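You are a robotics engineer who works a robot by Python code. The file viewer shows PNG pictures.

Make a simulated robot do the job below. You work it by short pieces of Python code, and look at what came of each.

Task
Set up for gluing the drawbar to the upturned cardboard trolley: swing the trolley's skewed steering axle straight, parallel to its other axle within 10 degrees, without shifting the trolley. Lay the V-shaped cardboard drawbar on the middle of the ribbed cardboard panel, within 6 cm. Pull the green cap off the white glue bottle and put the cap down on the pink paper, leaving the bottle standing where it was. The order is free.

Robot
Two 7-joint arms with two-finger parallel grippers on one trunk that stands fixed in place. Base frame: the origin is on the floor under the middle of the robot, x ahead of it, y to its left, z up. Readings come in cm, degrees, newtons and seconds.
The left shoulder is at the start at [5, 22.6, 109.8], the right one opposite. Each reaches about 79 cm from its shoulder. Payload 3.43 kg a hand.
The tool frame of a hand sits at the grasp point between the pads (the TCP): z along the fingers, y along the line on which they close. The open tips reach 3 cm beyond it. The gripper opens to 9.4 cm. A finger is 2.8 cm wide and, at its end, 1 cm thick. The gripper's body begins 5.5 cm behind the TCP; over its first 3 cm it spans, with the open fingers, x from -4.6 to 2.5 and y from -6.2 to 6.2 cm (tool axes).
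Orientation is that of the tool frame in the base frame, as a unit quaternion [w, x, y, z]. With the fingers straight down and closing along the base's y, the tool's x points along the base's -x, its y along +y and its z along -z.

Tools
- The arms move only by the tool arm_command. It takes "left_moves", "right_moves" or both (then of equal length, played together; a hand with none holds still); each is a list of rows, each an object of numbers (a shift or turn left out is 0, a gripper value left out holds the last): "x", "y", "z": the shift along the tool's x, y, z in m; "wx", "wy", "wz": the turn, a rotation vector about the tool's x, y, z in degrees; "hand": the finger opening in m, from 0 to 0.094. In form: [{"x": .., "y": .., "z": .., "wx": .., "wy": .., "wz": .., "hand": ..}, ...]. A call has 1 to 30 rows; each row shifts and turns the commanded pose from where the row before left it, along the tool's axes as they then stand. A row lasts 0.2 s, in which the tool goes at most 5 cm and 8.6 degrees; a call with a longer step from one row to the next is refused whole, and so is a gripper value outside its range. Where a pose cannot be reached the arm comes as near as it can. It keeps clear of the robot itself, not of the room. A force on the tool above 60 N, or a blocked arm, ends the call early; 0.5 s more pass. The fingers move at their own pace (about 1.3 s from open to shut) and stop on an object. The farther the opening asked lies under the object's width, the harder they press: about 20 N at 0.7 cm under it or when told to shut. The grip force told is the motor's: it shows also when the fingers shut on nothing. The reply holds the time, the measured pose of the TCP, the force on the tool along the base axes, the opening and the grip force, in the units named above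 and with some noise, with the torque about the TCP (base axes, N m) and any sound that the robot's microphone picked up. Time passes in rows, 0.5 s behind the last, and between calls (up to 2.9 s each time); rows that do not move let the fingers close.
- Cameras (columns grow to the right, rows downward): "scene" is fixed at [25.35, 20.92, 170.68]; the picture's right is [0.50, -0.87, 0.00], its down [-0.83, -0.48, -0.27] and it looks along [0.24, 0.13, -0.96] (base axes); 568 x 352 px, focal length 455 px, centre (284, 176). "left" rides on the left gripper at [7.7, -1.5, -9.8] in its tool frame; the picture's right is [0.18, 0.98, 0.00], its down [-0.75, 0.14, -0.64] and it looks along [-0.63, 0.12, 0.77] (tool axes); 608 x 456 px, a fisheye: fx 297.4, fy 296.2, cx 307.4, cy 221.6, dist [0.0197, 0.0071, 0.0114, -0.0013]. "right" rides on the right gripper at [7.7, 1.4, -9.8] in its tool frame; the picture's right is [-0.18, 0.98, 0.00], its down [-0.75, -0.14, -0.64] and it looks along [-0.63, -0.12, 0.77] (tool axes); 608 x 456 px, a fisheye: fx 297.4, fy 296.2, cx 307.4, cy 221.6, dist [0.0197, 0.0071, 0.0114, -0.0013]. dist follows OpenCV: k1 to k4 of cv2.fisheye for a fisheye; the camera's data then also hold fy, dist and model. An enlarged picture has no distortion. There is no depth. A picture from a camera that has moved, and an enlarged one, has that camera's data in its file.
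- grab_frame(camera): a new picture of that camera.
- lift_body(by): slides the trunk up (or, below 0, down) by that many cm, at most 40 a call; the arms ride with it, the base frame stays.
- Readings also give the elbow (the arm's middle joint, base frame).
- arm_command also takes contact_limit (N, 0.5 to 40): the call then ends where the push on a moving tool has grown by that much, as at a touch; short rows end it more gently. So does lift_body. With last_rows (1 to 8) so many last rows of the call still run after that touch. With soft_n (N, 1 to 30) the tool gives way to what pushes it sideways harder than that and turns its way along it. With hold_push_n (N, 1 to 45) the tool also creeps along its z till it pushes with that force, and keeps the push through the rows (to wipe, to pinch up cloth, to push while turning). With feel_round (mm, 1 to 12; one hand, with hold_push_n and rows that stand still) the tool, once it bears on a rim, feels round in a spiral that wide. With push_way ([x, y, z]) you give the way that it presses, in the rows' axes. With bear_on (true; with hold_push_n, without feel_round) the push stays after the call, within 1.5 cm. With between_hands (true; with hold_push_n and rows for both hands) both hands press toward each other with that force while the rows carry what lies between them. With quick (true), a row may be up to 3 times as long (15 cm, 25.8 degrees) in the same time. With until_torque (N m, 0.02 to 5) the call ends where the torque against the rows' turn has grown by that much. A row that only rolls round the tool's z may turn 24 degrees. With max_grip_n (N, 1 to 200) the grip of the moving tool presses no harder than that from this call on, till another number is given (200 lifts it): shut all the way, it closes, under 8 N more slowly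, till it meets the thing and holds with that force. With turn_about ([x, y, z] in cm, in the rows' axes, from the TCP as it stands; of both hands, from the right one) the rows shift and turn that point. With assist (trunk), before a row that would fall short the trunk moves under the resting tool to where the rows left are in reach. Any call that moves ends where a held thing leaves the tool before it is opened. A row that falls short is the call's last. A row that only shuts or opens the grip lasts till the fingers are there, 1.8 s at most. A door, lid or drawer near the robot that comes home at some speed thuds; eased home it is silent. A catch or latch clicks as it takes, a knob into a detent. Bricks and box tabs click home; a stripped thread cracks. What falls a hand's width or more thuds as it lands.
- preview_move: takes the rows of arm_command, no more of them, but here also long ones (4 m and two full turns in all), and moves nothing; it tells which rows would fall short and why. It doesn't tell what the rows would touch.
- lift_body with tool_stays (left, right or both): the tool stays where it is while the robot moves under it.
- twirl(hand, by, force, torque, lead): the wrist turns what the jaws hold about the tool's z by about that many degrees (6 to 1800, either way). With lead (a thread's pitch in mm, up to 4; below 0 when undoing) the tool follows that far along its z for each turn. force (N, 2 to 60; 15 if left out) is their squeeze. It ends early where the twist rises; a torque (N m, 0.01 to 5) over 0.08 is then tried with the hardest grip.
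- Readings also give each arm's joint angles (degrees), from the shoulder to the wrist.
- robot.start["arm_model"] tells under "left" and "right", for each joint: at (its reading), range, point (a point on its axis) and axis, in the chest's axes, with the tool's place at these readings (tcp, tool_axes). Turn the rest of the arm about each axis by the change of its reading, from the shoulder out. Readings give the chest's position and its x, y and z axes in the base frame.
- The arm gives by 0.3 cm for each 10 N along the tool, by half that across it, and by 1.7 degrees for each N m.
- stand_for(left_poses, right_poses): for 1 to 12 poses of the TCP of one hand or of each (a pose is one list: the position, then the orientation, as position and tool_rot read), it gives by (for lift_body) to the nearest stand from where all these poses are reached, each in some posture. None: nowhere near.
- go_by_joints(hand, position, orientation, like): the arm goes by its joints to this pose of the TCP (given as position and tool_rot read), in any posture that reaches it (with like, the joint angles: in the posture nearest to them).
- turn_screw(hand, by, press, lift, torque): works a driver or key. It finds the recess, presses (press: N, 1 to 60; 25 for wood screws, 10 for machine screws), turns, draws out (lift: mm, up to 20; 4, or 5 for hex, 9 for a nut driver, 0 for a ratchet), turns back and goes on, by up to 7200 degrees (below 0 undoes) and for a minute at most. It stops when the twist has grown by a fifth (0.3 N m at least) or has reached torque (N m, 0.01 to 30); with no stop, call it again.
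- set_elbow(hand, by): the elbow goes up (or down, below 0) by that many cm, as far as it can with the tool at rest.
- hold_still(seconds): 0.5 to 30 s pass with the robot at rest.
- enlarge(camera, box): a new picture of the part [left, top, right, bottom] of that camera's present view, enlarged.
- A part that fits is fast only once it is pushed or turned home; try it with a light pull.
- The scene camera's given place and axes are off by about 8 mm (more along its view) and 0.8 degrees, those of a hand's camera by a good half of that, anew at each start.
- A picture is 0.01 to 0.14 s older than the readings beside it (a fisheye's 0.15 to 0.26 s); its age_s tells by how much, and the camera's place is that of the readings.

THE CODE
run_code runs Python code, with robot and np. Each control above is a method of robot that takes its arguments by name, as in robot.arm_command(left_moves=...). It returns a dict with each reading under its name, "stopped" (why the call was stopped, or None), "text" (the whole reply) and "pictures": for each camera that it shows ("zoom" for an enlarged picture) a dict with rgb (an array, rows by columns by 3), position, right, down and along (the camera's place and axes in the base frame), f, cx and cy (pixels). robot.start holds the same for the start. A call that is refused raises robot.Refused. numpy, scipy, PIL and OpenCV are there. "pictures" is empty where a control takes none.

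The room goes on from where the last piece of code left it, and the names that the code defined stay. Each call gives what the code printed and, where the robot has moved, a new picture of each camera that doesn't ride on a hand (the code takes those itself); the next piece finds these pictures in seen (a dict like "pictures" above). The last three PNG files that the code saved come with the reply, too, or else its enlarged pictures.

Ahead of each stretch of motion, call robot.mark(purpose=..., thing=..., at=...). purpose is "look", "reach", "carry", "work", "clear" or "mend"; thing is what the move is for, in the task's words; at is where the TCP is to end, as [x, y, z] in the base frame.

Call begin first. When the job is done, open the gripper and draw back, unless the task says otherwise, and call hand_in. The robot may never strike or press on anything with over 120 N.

Request:
begin()

```text
The code runs in /workdir/runs/start0.
t: 0.0
left_position: [30.11, 36.84, 111.03]
left_tool_rot: [0.0, -0.001, 1.0, -0.002]
left_wrist_force: [1.2, 0.1, 0.8]
left_wrist_torque: [-0.01, 0.01, 0.0]
left_grip_width: 9.4
left_finger_force: 0.0
left_joint angles: [11.6, 117.7, 12.9, 115.6, 126.0, -98.8, 28.9]
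left_elbow: [4.09, 49.39, 124.31]
right_position: [40.54, 6.44, 106.78]
right_tool_rot: [0.0, -0.001, 1.0, -0.001]
right_wrist_force: [-0.6, 1.4, 0.3]
right_wrist_torque: [-0.01, -0.02, -0.01]
right_grip_width: 9.39
right_finger_force: 0.1
right_joint angles: [105.6, 1.5, -79.0, 79.6, -76.3, 103.6, -98.9]
right_elbow: [34.39, -21.29, 118.25]
trunk travel left (down, up): [-12.5, 14.2]
chest position: [-0.01, -0.03, 109.82]
chest axes: [[1.0, 0.0004, 0.0], [-0.0004, 1.0, 0.0], [0.0, 0.0, 1.0]]
at 0 s; pictures: scene
```

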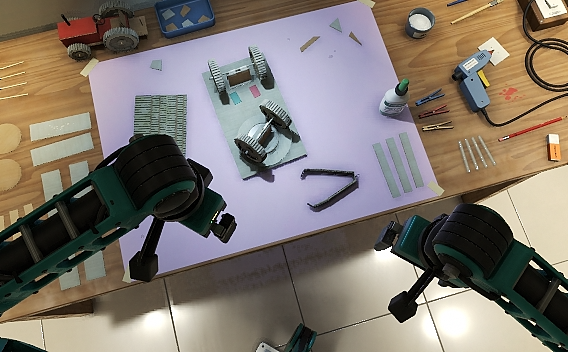

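```python
import numpy as np
from PIL import Image
s=robot.start
print(s.keys())
for k,v in s.items():
    if k not in('pictures','text'): print(k,v)
for k,v in s['pictures'].items():
    print(k,{a:b for a,b in v.items() if a!='rgb'})
z=robot.enlarge(camera='scene',box=[190,35,330,195])
z=robot.enlarge(camera='scene',box=[360,60,440,130])
z=robot.enlarge(camera='scene',box=[280,150,380,225])
```

```text
dict_keys(['stopped', 'text', 't', 'left_position', 'left_tool_rot', 'left_wrist_force', 'left_wrist_torque', 'left_grip_width', 'left_finger_force', 'left_joint angles', 'left_elbow', 'right_position', 'right_tool_rot', 'right_wrist_force', 'right_wrist_torque', 'right_grip_width', 'right_finger_force', 'right_joint angles', 'right_elbow', 'trunk travel left (down, up)', 'chest position', 'chest axes', 'pictures', 'arm_model'])
stopped None
t 0.0
left_position [30.11, 36.84, 111.03]
left_tool_rot [0.0, -0.001, 1.0, -0.002]
left_wrist_force [1.2, 0.1, 0.8]
left_wrist_torque [-0.01, 0.01, 0.0]
left_grip_width 9.4
left_finger_force 0.0
left_joint angles [11.6, 117.7, 12.9, 115.6, 126.0, -98.8, 28.9]
left_elbow [4.09, 49.39, 124.31]
right_position [40.54, 6.44, 106.78]
right_tool_rot [0.0, -0.001, 1.0, -0.001]
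right_wrist_force [-0.6, 1.4, 0.3]
right_wrist_torque [-0.01, -0.02, -0.01]
right_grip_width 9.39
right_finger_force 0.1
right_joint angles [105.6, 1.5, -79.0, 79.6, -76.3, 103.6, -98.9]
right_elbow [34.39, -21.29, 118.25]
trunk travel left (down, up) [-12.5, 14.2]
chest position [-0.01, -0.03, 109.82]
chest axes [[1.0, 0.0004, 0.0], [-0.0004, 1.0, 0.0], [0.0, 0.0, 1.0]]
arm_model {'left': {'at': [11.63, 117.69, 12.89, 115.57, 125.99, -98.82, 28.88], 'range': [[-66.0, 170.0], [-23.0, 147.0], [-147.0, 147.0], [2.0, 144.0], [-164.0, 164.0], [-115.0, 115.0], [-172.0, 172.0]], 'point': [[5.0, 16.12, 0.0], [5.0, 22.56, 0.0], [4.15, 30.63, 4.15], [3.98, 49.26, 14.61], [12.75, 46.29, 17.22], [30.06, 36.78, 20.33], [30.06, 36.76, 14.83]], 'axis': [[0.0, -1.0, 0.0], [0.9795, 0.0, 0.2016], [0.0937, -0.8855, -0.4551], [0.3925, 0.4529, -0.8005], [-0.8658, 0.4757, -0.1554], [-0.4819, -0.8762, 0.0021], [-0.0007, 0.0028, 1.0]], 'slides': [False, False, False, False, False, False, False], 'tcp': [30.07, 36.73, 1.33], 'tool_axes': [[-1.0, -0.0013, -0.0007], [-0.0013, 1.0, -0.0028], [0.0007, -0.0028, -1.0]]}, 'right': {'at': [105.63, 1.54, -78.99, 79.57, -76.3, 103.65, -98.88], 'range': [[-66.0, 170.0], [-23.0, 147.0], [-147.0, 147.0], [2.0, 144.0], [-164.0, 164.0], [-115.0, 115.0], [-172.0, 172.0]], 'point': [[5.0, -16.12, 0.0], [5.0, -22.56, 0.0], [13.77, -22.81, 2.45], [34.19, -21.42, 8.56], [37.5, -12.79, 11.25], [40.47, 6.4, 15.98], [40.47, 6.41, 10.48]], 'axis': [[0.0, -1.0, 0.0], [0.2694, 0.0, -0.963], [0.9627, -0.0269, 0.2693], [-0.2694, -0.1909, 0.9439], [0.1487, 0.9601, 0.2366], [-0.9882, 0.1531, -0.0001], [0.0002, 0.0006, -1.0]], 'slides': [False, False, False, False, False, False, False], 'tcp': [40.47, 6.42, -3.02], 'tool_axes': [[-1.0, -0.0012, -0.0002], [-0.0012, 1.0, 0.0006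], [0.0002, 0.0006, -1.0]]}}
scene {'position': array([ 25.35,  20.92, 170.68]), 'right': array([ 0.4977, -0.8674,  0.    ]), 'down': array([-0.8349, -0.479 , -0.2711]), 'along': array([ 0.2351,  0.1349, -0.9626]), 'f': 455.2, 'cx': 284.0, 'cy': 176.0, 'age_s': 0.032}
right {'position': array([ 32.72,   7.7 , 116.51]), 'right': array([ 1.822e-01,  9.832e-01, -8.000e-04]), 'down': array([ 0.7536, -0.1391,  0.6424]), 'along': array([ 0.6316, -0.1177, -0.7663]), 'f': 297.4, 'cx': 307.4, 'cy': 221.6, 'fy': 296.2, 'dist': array([ 0.0197,  0.0071,  0.0114, -0.0013]), 'model': 'fisheye', 'age_s': 0.246}
left {'position': array([ 22.34,  35.27, 120.89]), 'right': array([-0.1868,  0.9824, -0.0028]), 'down': array([0.7529, 0.1449, 0.6419]), 'along': array([ 0.6311,  0.1178, -0.7668]), 'f': 297.4, 'cx': 307.4, 'cy': 221.6, 'fy': 296.2, 'dist': array([ 0.0197,  0.0071,  0.0114, -0.0013]), 'model': 'fisheye', 'age_s': 0.193}
at 0 s; pictures: 002_zoom.png, 003_zoom.png, 004_zoom.png
```

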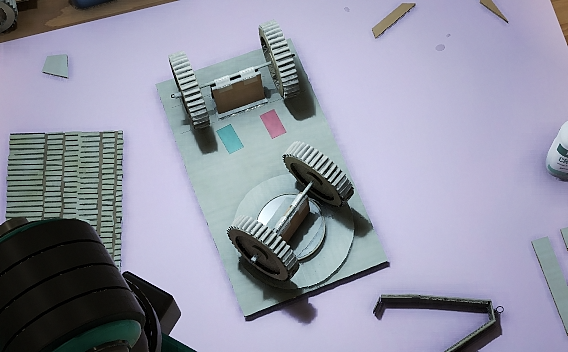

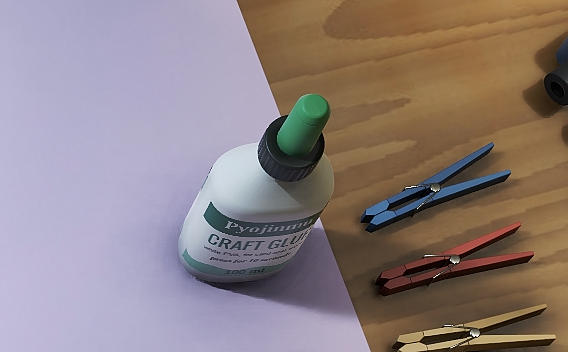

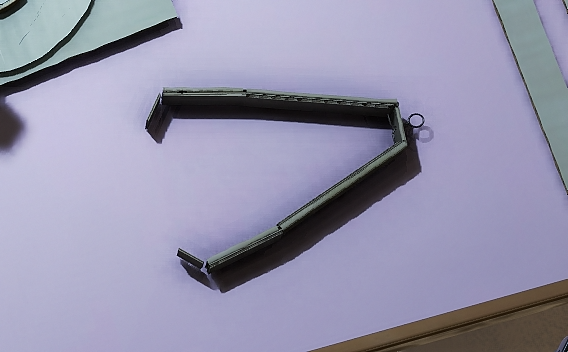

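```python
P0={}
for c in ['scene','left','right']:
    r=robot.grab_frame(camera=c); P0[c]=r['pictures'][c]
    print({a:b for a,b in P0[c].items() if a!='rgb'})
for c in ['left','right']:
    im=Image.fromarray(P0[c]['rgb']); im.resize((im.width*2,im.height*2),Image.LANCZOS).save(c+'0.png')
im=Image.fromarray(P0['scene']['rgb']); im.resize((im.width*2,im.height*2),Image.LANCZOS).save('scene0.png')
```

```text
{'position': array([ 25.35,  20.92, 170.68]), 'right': array([ 0.4977, -0.8674,  0.    ]), 'down': array([-0.8349, -0.479 , -0.2711]), 'along': array([ 0.2351,  0.1349, -0.9626]), 'f': 455.2, 'cx': 284.0, 'cy': 176.0, 'age_s': 0.032}
{'position': array([ 22.34,  35.27, 120.89]), 'right': array([-0.1868,  0.9824, -0.0028]), 'down': array([0.7529, 0.1449, 0.6419]), 'along': array([ 0.6311,  0.1178, -0.7668]), 'f': 297.4, 'cx': 307.4, 'cy': 221.6, 'fy': 296.2, 'dist': array([ 0.0197,  0.0071,  0.0114, -0.0013]), 'model': 'fisheye', 'age_s': 0.193}
{'position': array([ 32.72,   7.7 , 116.51]), 'right': array([ 1.822e-01,  9.832e-01, -8.000e-04]), 'down': array([ 0.7536, -0.1391,  0.6424]), 'along': array([ 0.6316, -0.1177, -0.7663]), 'f': 297.4, 'cx': 307.4, 'cy': 221.6, 'fy': 296.2, 'dist': array([ 0.0197,  0.0071,  0.0114, -0.0013]), 'model': 'fisheye', 'age_s': 0.246}
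at 0 s; pictures: left0.png, right0.png, scene0.png
```

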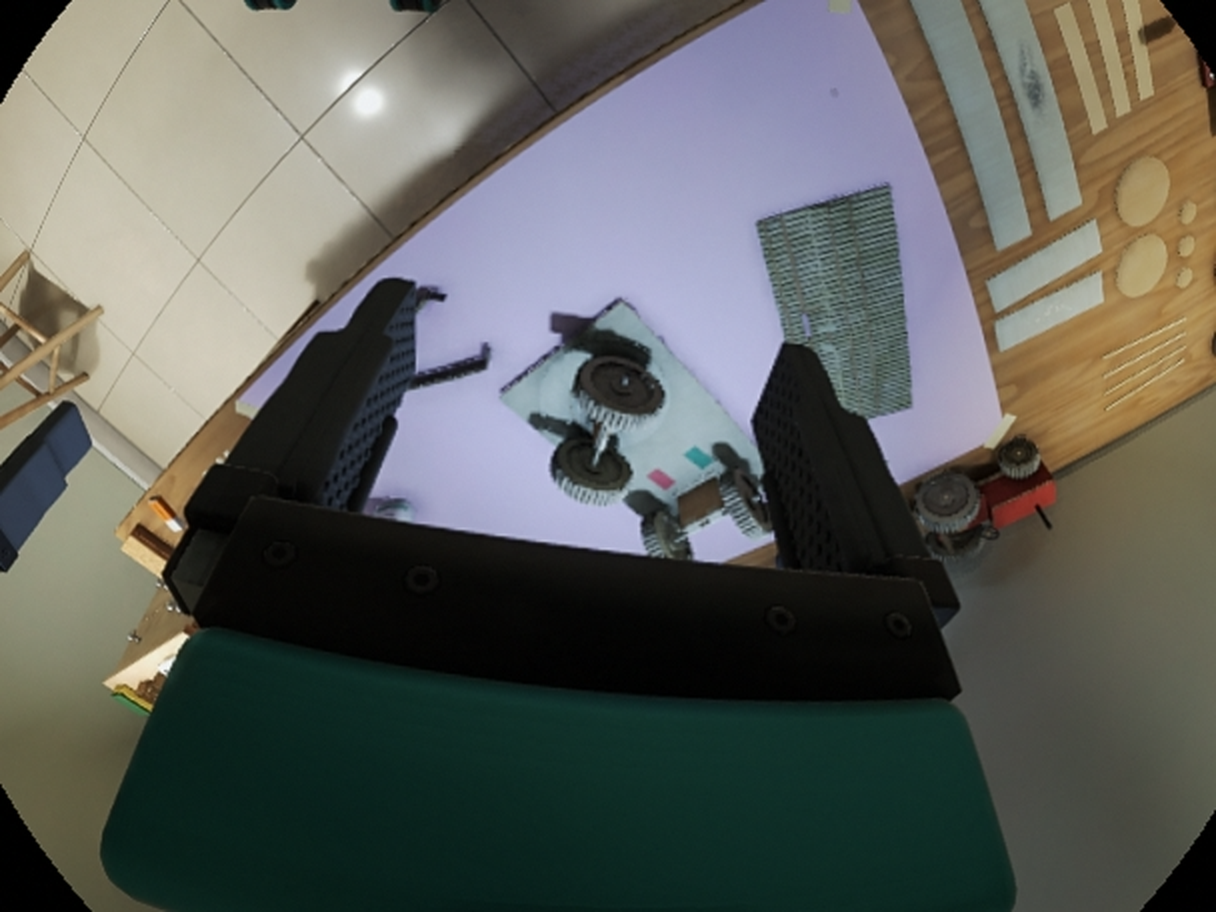

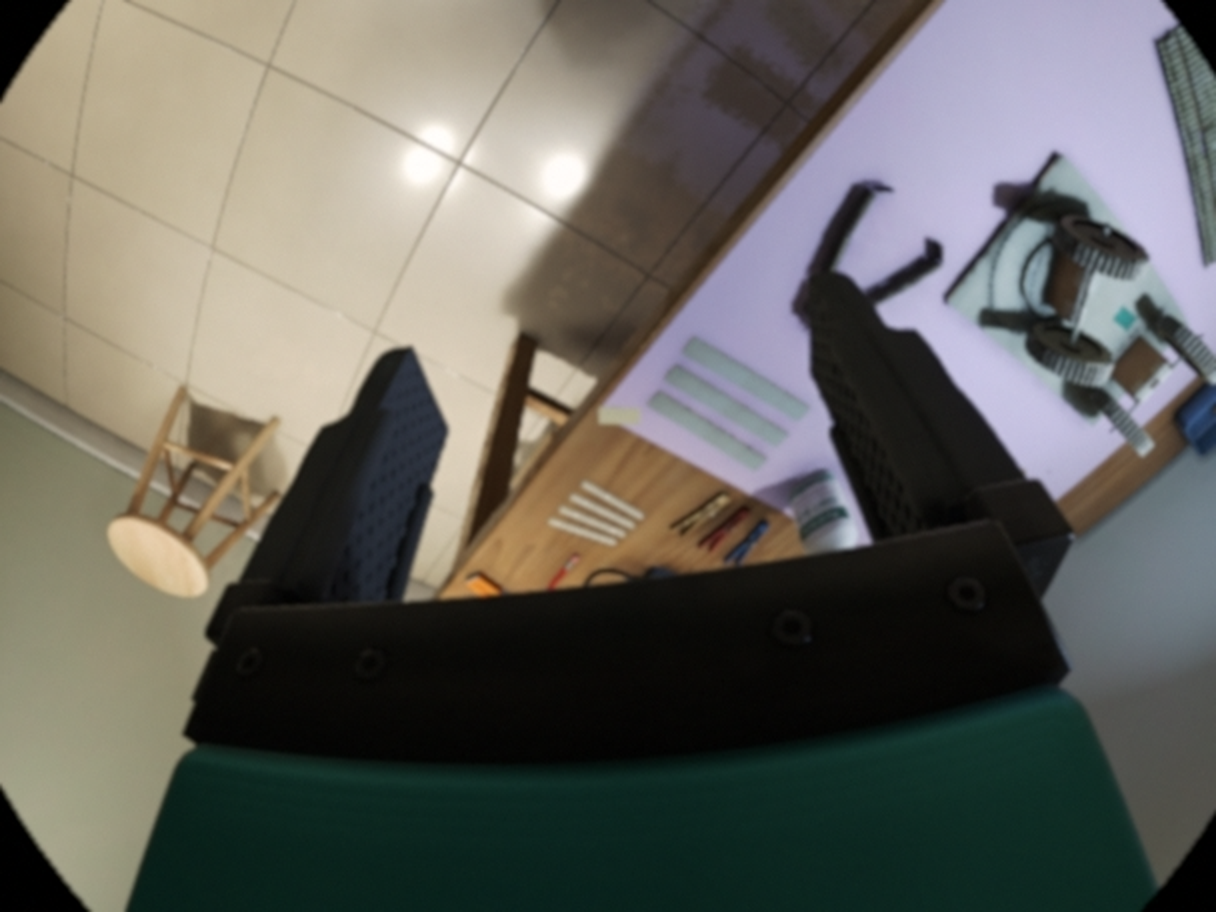

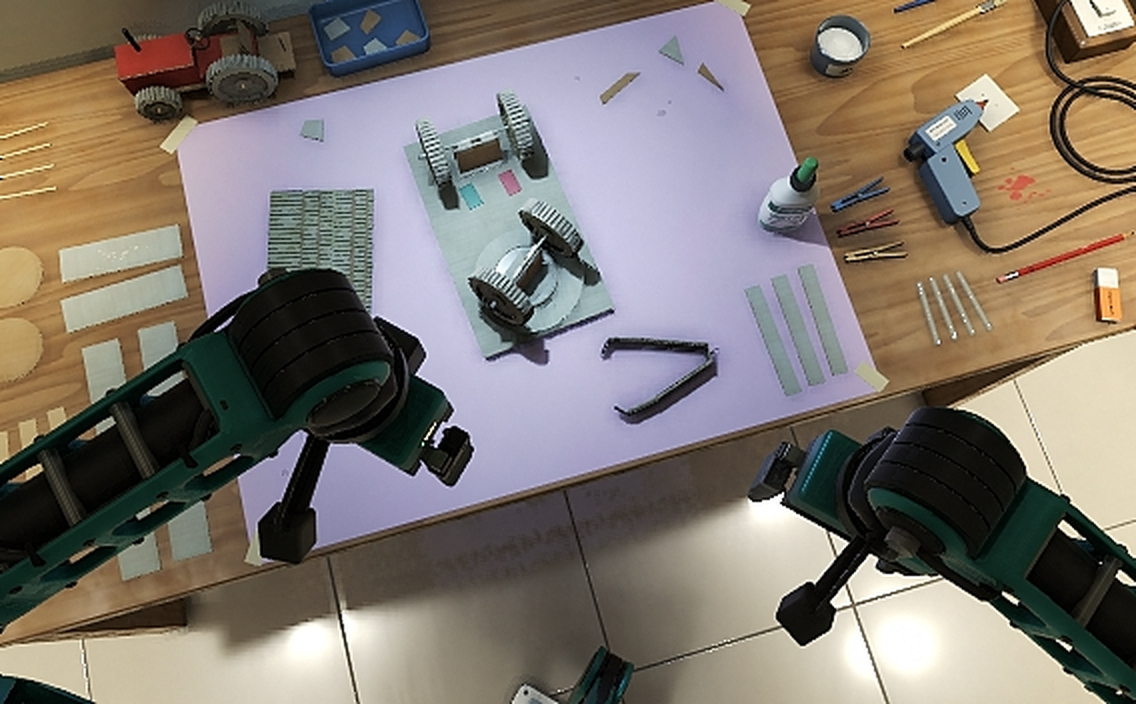

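```python
import cv2
from scipy.spatial.transform import Rotation as Rot
def Rcam(p): return np.array([p['right'],p['down'],p['along']],float)
def ray(p,u,v):
    if p.get('model')=='fisheye':
        K=np.array([[p['f'],0,p['cx']],[0,p['fy'],p['cy']],[0,0,1.]])
        x=(u-p['cx'])/p['f']; y=(v-p['cy'])/p['fy']; td=np.hypot(x,y); th=td; k=p['dist']
        for _ in range(30):
            th=td/(1+k[0]*th**2+k[1]*th**4+k[2]*th**6+k[3]*th**8)
        d=np.array([np.sin(th)*x/max(td,1e-9),np.sin(th)*y/max(td,1e-9),np.cos(th)])
    else:
        d=np.array([(u-p['cx'])/p['f'],(v-p['cy'])/p.get('fy',p['f']),1.])
    d=Rcam(p).T@d
    return np.array(p['position'],float),d/np.linalg.norm(d)
def proj(p,X):
    c=Rcam(p)@(np.array(X,float)-p['position'])
    if p.get('model')=='fisheye':
        r=np.hypot(c[0],c[1]); th=np.arctan2(r,c[2]); k=p['dist']
        td=th*(1+k[0]*th**2+k[1]*th**4+k[2]*th**6+k[3]*th**8)
        return np.array([p['cx']+p['f']*td*c[0]/r,p['cy']+p['fy']*td*c[1]/r])
    return np.array([p['cx']+p['f']*c[0]/c[2],p['cy']+p.get('fy',p['f'])*c[1]/c[2]])
def onz(p,u,v,z):
    o,d=ray(p,u,v); return o+d*(z-o[2])/d[2]
def tri(*obs):
    A=np.zeros((3,3));b=np.zeros(3);rs=[]
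    for p,u,v in obs:
        o,d=ray(p,u,v);M=np.eye(3)-np.outer(d,d);A+=M;b+=M@o;rs.append((o,d))
    X=np.linalg.solve(A,b)
    return X,[round(float(np.linalg.norm(np.cross(X-o,d))),2) for o,d in rs]
np.set_printoptions(precision=2,suppress=True)
S,L,R_=P0['scene'],P0['left'],P0['right']
print('panel far corner? ',tri((S,373/2,190/2),(L,866/2,419/2)))
print('panel far-left corner',tri((S,271/2,191/2),(L,912/2,407/2)))
print('trolley near left',tri((S,487/2,358/2),(L,621/2,298/2),(R_,1057/2,153/2)))
print('trolley near right',tri((S,613/2,311/2),(L,501/2,395/2),(R_,945/2,297/2)))
print('teal',tri((S,471/2,196/2),(L,698/2,458/2),(R_,1126/2,318/2)))
print('pink',tri((S,511/2,182/2),(L,660/2,479/2)))
print('tape',tri((S,871/2,376/2),(R_,619/2,416/2)))
print('strip',tri((S,793/2,393/2),(R_,689/2,345/2)))
print('strip',tri((S,753/2,288/2),(R_,803/2,413/2)))
print('tape far left',tri((S,179/2,135/2),(L,1001/2,432/2)))
print('disc',tri((S,20/2,270/2),(L,1141/2,266/2)))
print('strip',tri((S,178/2,225/2),(L,999/2,351/2)))
print('strip',tri((S,59/2,248/2),(L,1103/2,303/2)))
```

```text
panel far corner?  (array([53.43, 65.55, 74.35]), [2.13, 2.13])
panel far-left corner (array([48.75, 72.17, 75.6 ]), [1.04, 1.04])
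trolley near left (array([43.7 , 40.49, 75.8 ]), [0.97, 0.75, 0.26])
trolley near right (array([55.26, 31.19, 76.2 ]), [1.08, 0.54, 0.59])
teal (array([58.84, 51.44, 76.94]), [1.13, 0.94, 0.23])
pink (array([61.77, 48.2 , 77.93]), [1.01, 1.01])
tape (array([62.2 ,  3.66, 76.88]), [1.16, 1.16])
strip (array([57.51, 10.03, 74.48]), [1.03, 1.03])
strip (array([66.14, 19.41, 74.62]), [0.9, 0.9])
tape far left (array([49.61, 86.1 , 74.99]), [1.03, 1.03])
disc (array([26.63, 94.45, 72.1 ]), [0.15, 0.15])
strip (array([40.56, 80.22, 73.8 ]), [1.0, 1.0])
strip (array([31.6 , 91.44, 72.77]), [0.83, 0.83])
at 0 s; pictures: none, as the robot has not moved
```

```python
def zoom(cam,box,name=None,scale=2):
    r=robot.enlarge(camera=cam,box=box); p=r['pictures']['zoom']
    if name:
        im=Image.fromarray(p['rgb']); im.resize((im.width*scale,im.height*scale),Image.LANCZOS).save(name+'.png')
    return p
Z1=zoom('scene',[215,95,320,190],'z1')
Z2=zoom('left',[235,135,395,290],'z2')
Z3=zoom('right',[460,65,608,235],'z3')
for z in (Z1,Z2,Z3): print(z['rgb'].shape,{a:b for a,b in z.items() if a!='rgb'})
for n,(u,v) in dict(bottle=(391,108),draw=(330,185),panel=(160,125),steer=(265,137),rear=(238,75)).items(): print(n,onz(S,u,v,75))
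```

```text
(352, 568, 3) {'position': array([ 25.35,  20.92, 170.68]), 'right': array([ 0.5 , -0.87,  0.  ]), 'down': array([-0.83, -0.48, -0.27]), 'along': array([ 0.24,  0.13, -0.96]), 'f': 1686.7, 'cx': 345.1, 'cy': 300.1, 'age_s': 0.032}
(608, 608, 3) {'position': array([ 22.34,  35.27, 120.89]), 'right': array([-0.19,  0.98, -0.  ]), 'down': array([0.75, 0.14, 0.64]), 'along': array([ 0.63,  0.12, -0.77]), 'f': 1073.2, 'cx': 273.6, 'cy': 340.0, 'age_s': 0.193}
(608, 608, 3) {'position': array([ 32.72,   7.7 , 116.51]), 'right': array([ 0.18,  0.98, -0.  ]), 'down': array([ 0.75, -0.14,  0.64]), 'along': array([ 0.63, -0.12, -0.77]), 'f': 539.8, 'cx': -302.3, 'cy': 523.9, 'age_s': 0.246}
bottle [74.83 21.19 75.  ]
draw [51.93 24.65 75.  ]
panel [45.17 64.53 75.  ]
steer [54.47 42.53 75.  ]
rear [64.58 55.78 75.  ]
at 0 s; pictures: z1.png, z2.png, z3.png
```

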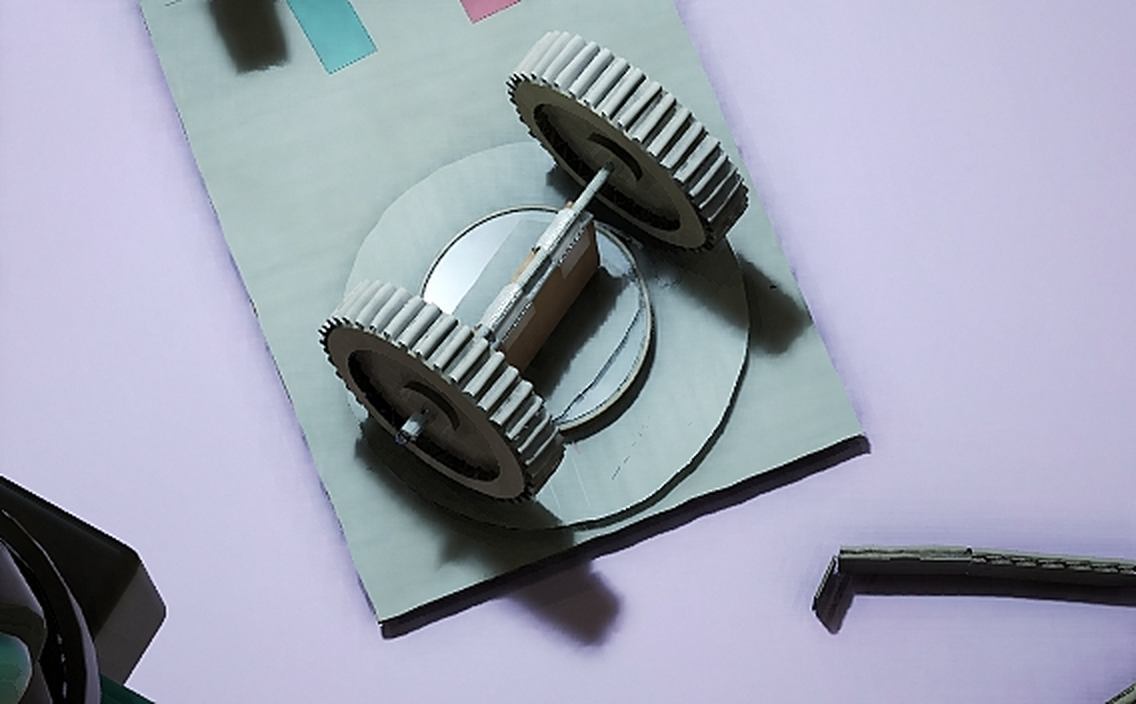

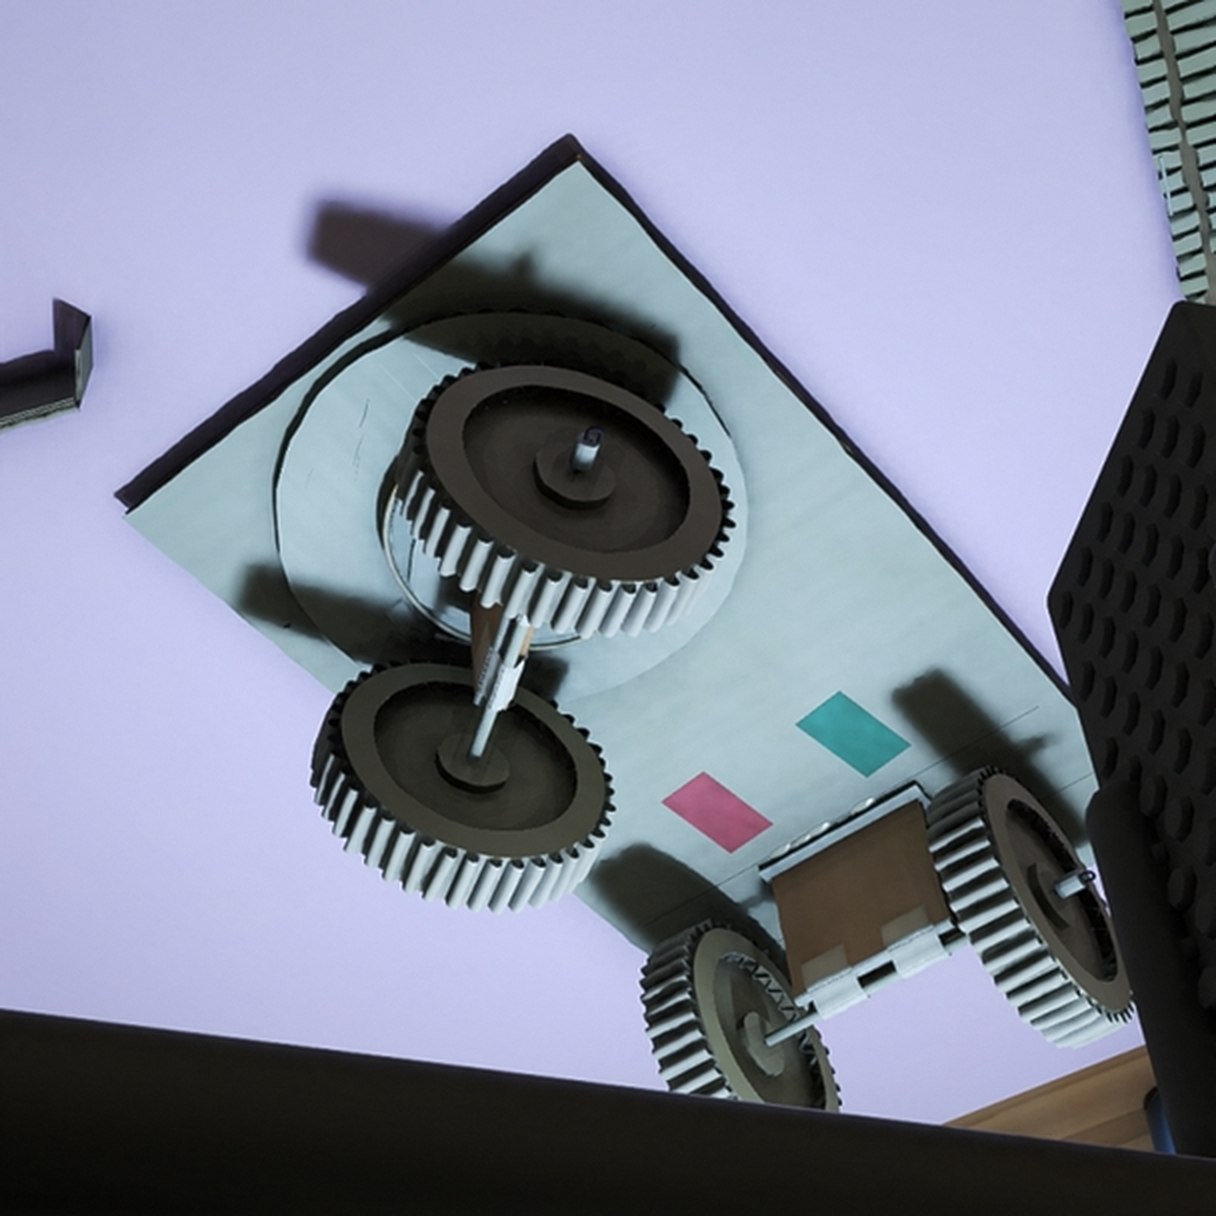

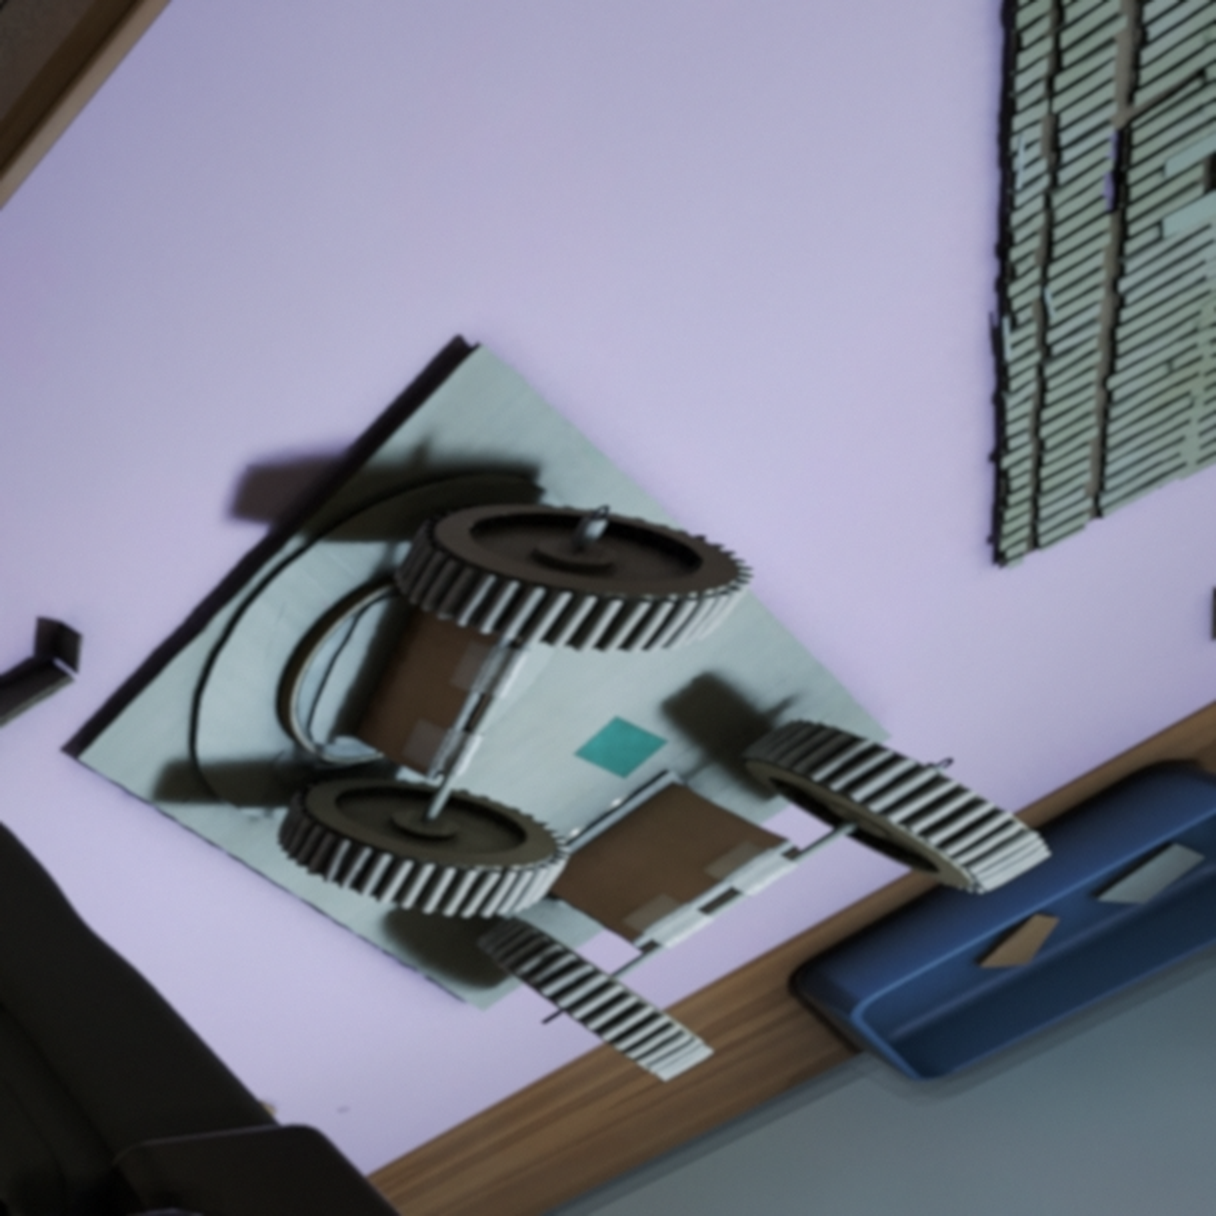

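```python
Z4=zoom('scene',[190,35,295,115],'z4')
Z5=zoom('right',[380,70,490,170],'z5')
Z6=zoom('scene',[290,155,375,220],'z6')
```

```text
at 0 s; pictures: z4.png, z5.png, z6.png
```

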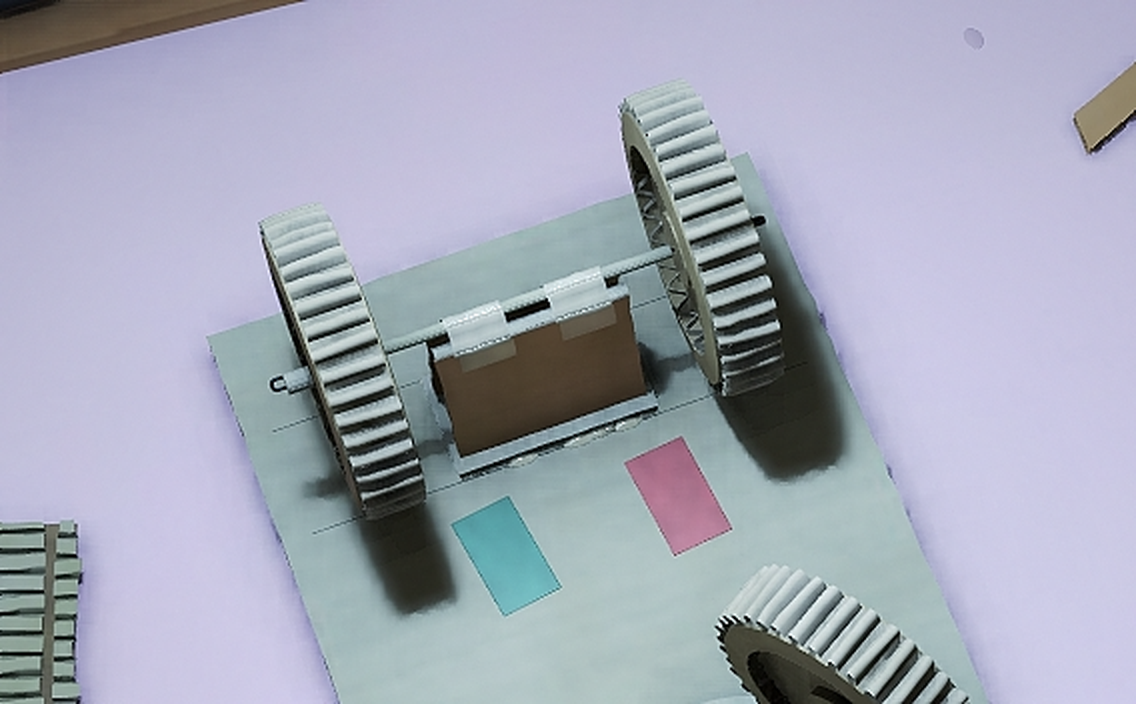

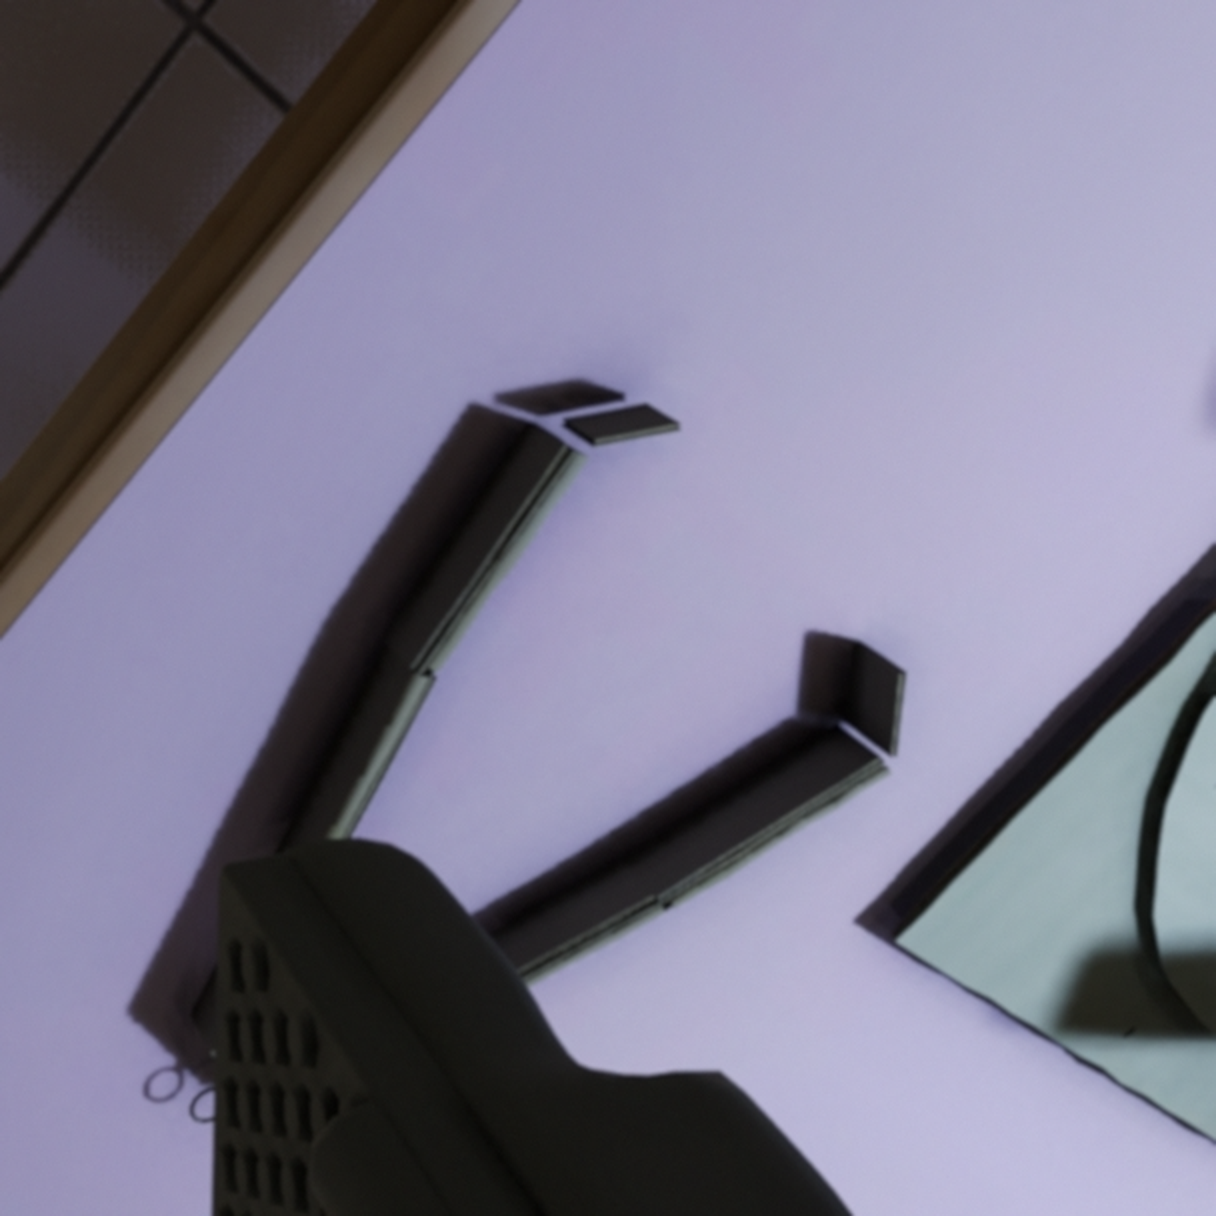

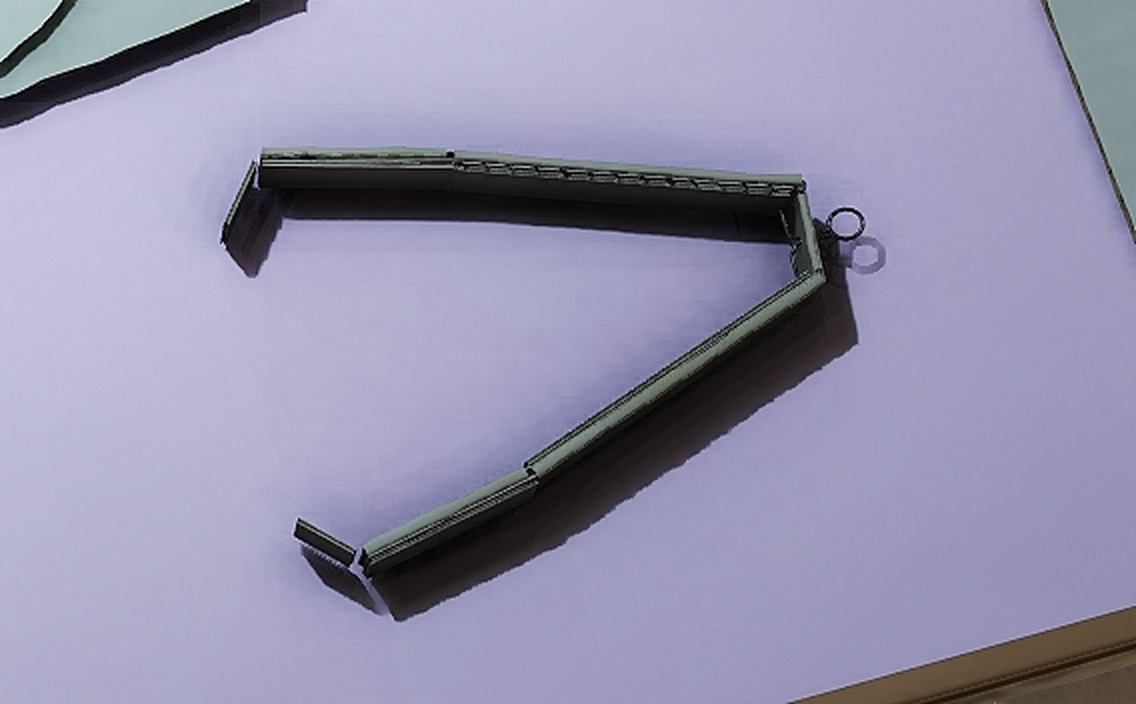

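```python
Z7=zoom('scene',[360,70,425,125],'z7')
Z8=zoom('left',[360,75,480,225],'z8')
Z9=zoom('right',[310,150,440,285],'z9')
```

```text
at 0 s; pictures: z7.png, z8.png, z9.png
```

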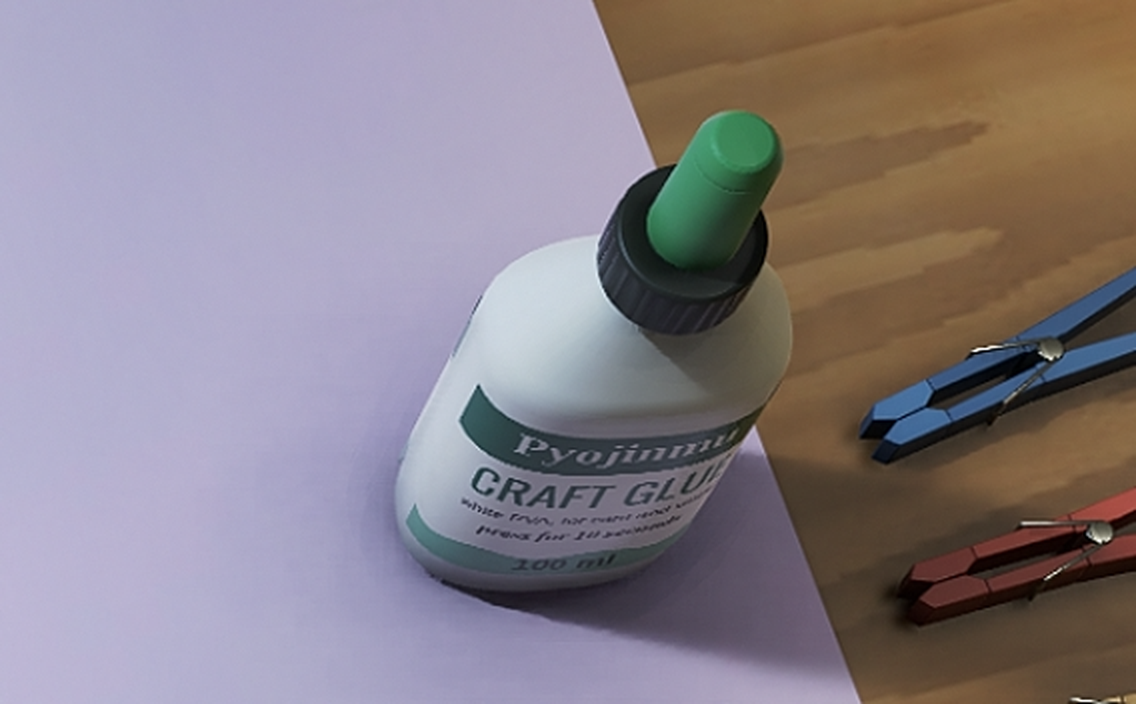

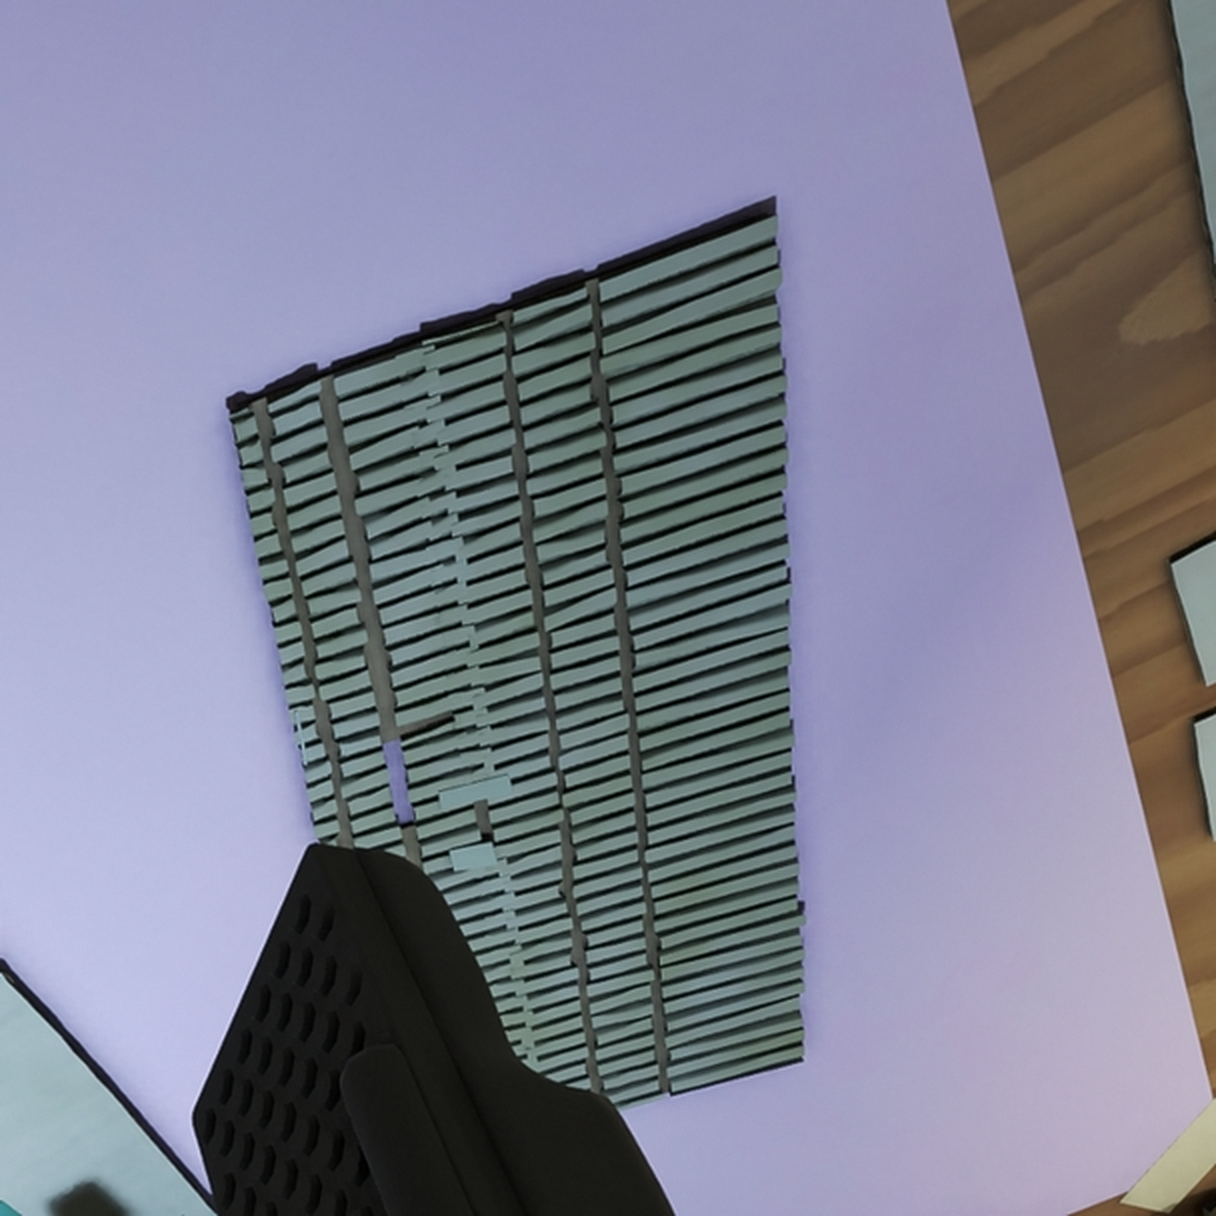

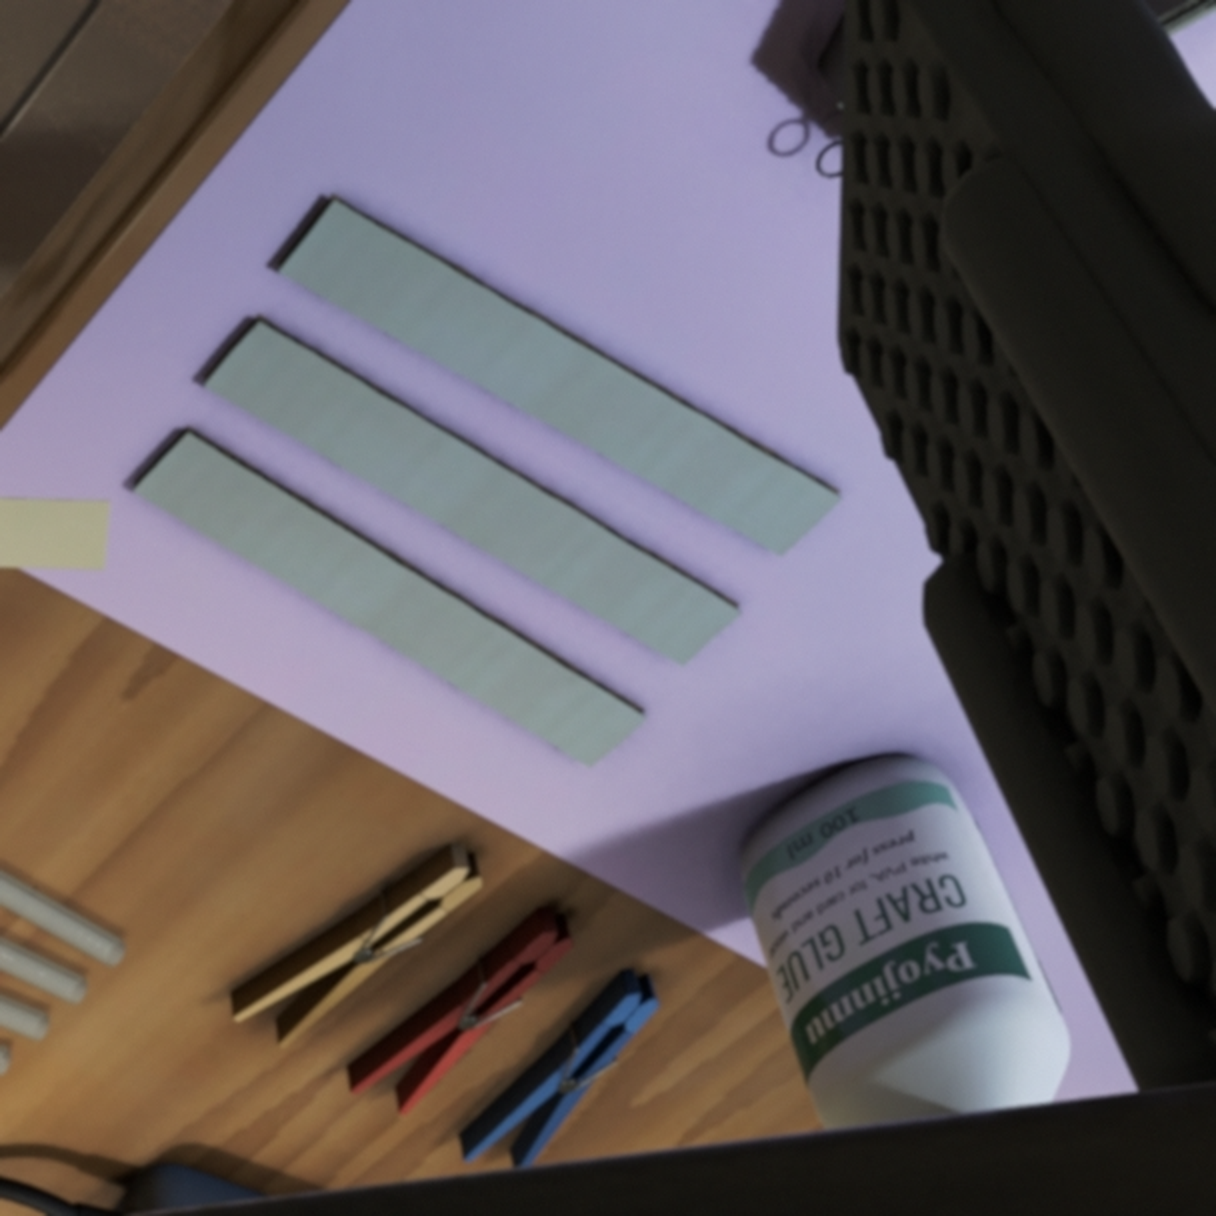

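```python
Z10=zoom('scene',[350,120,460,205],'z10')
Z11=zoom('scene',[10,55,200,175],'z11')
Z12=zoom('left',[470,70,608,230],'z12')
```

```text
at 0 s; pictures: z10.png, z11.png, z12.png
```

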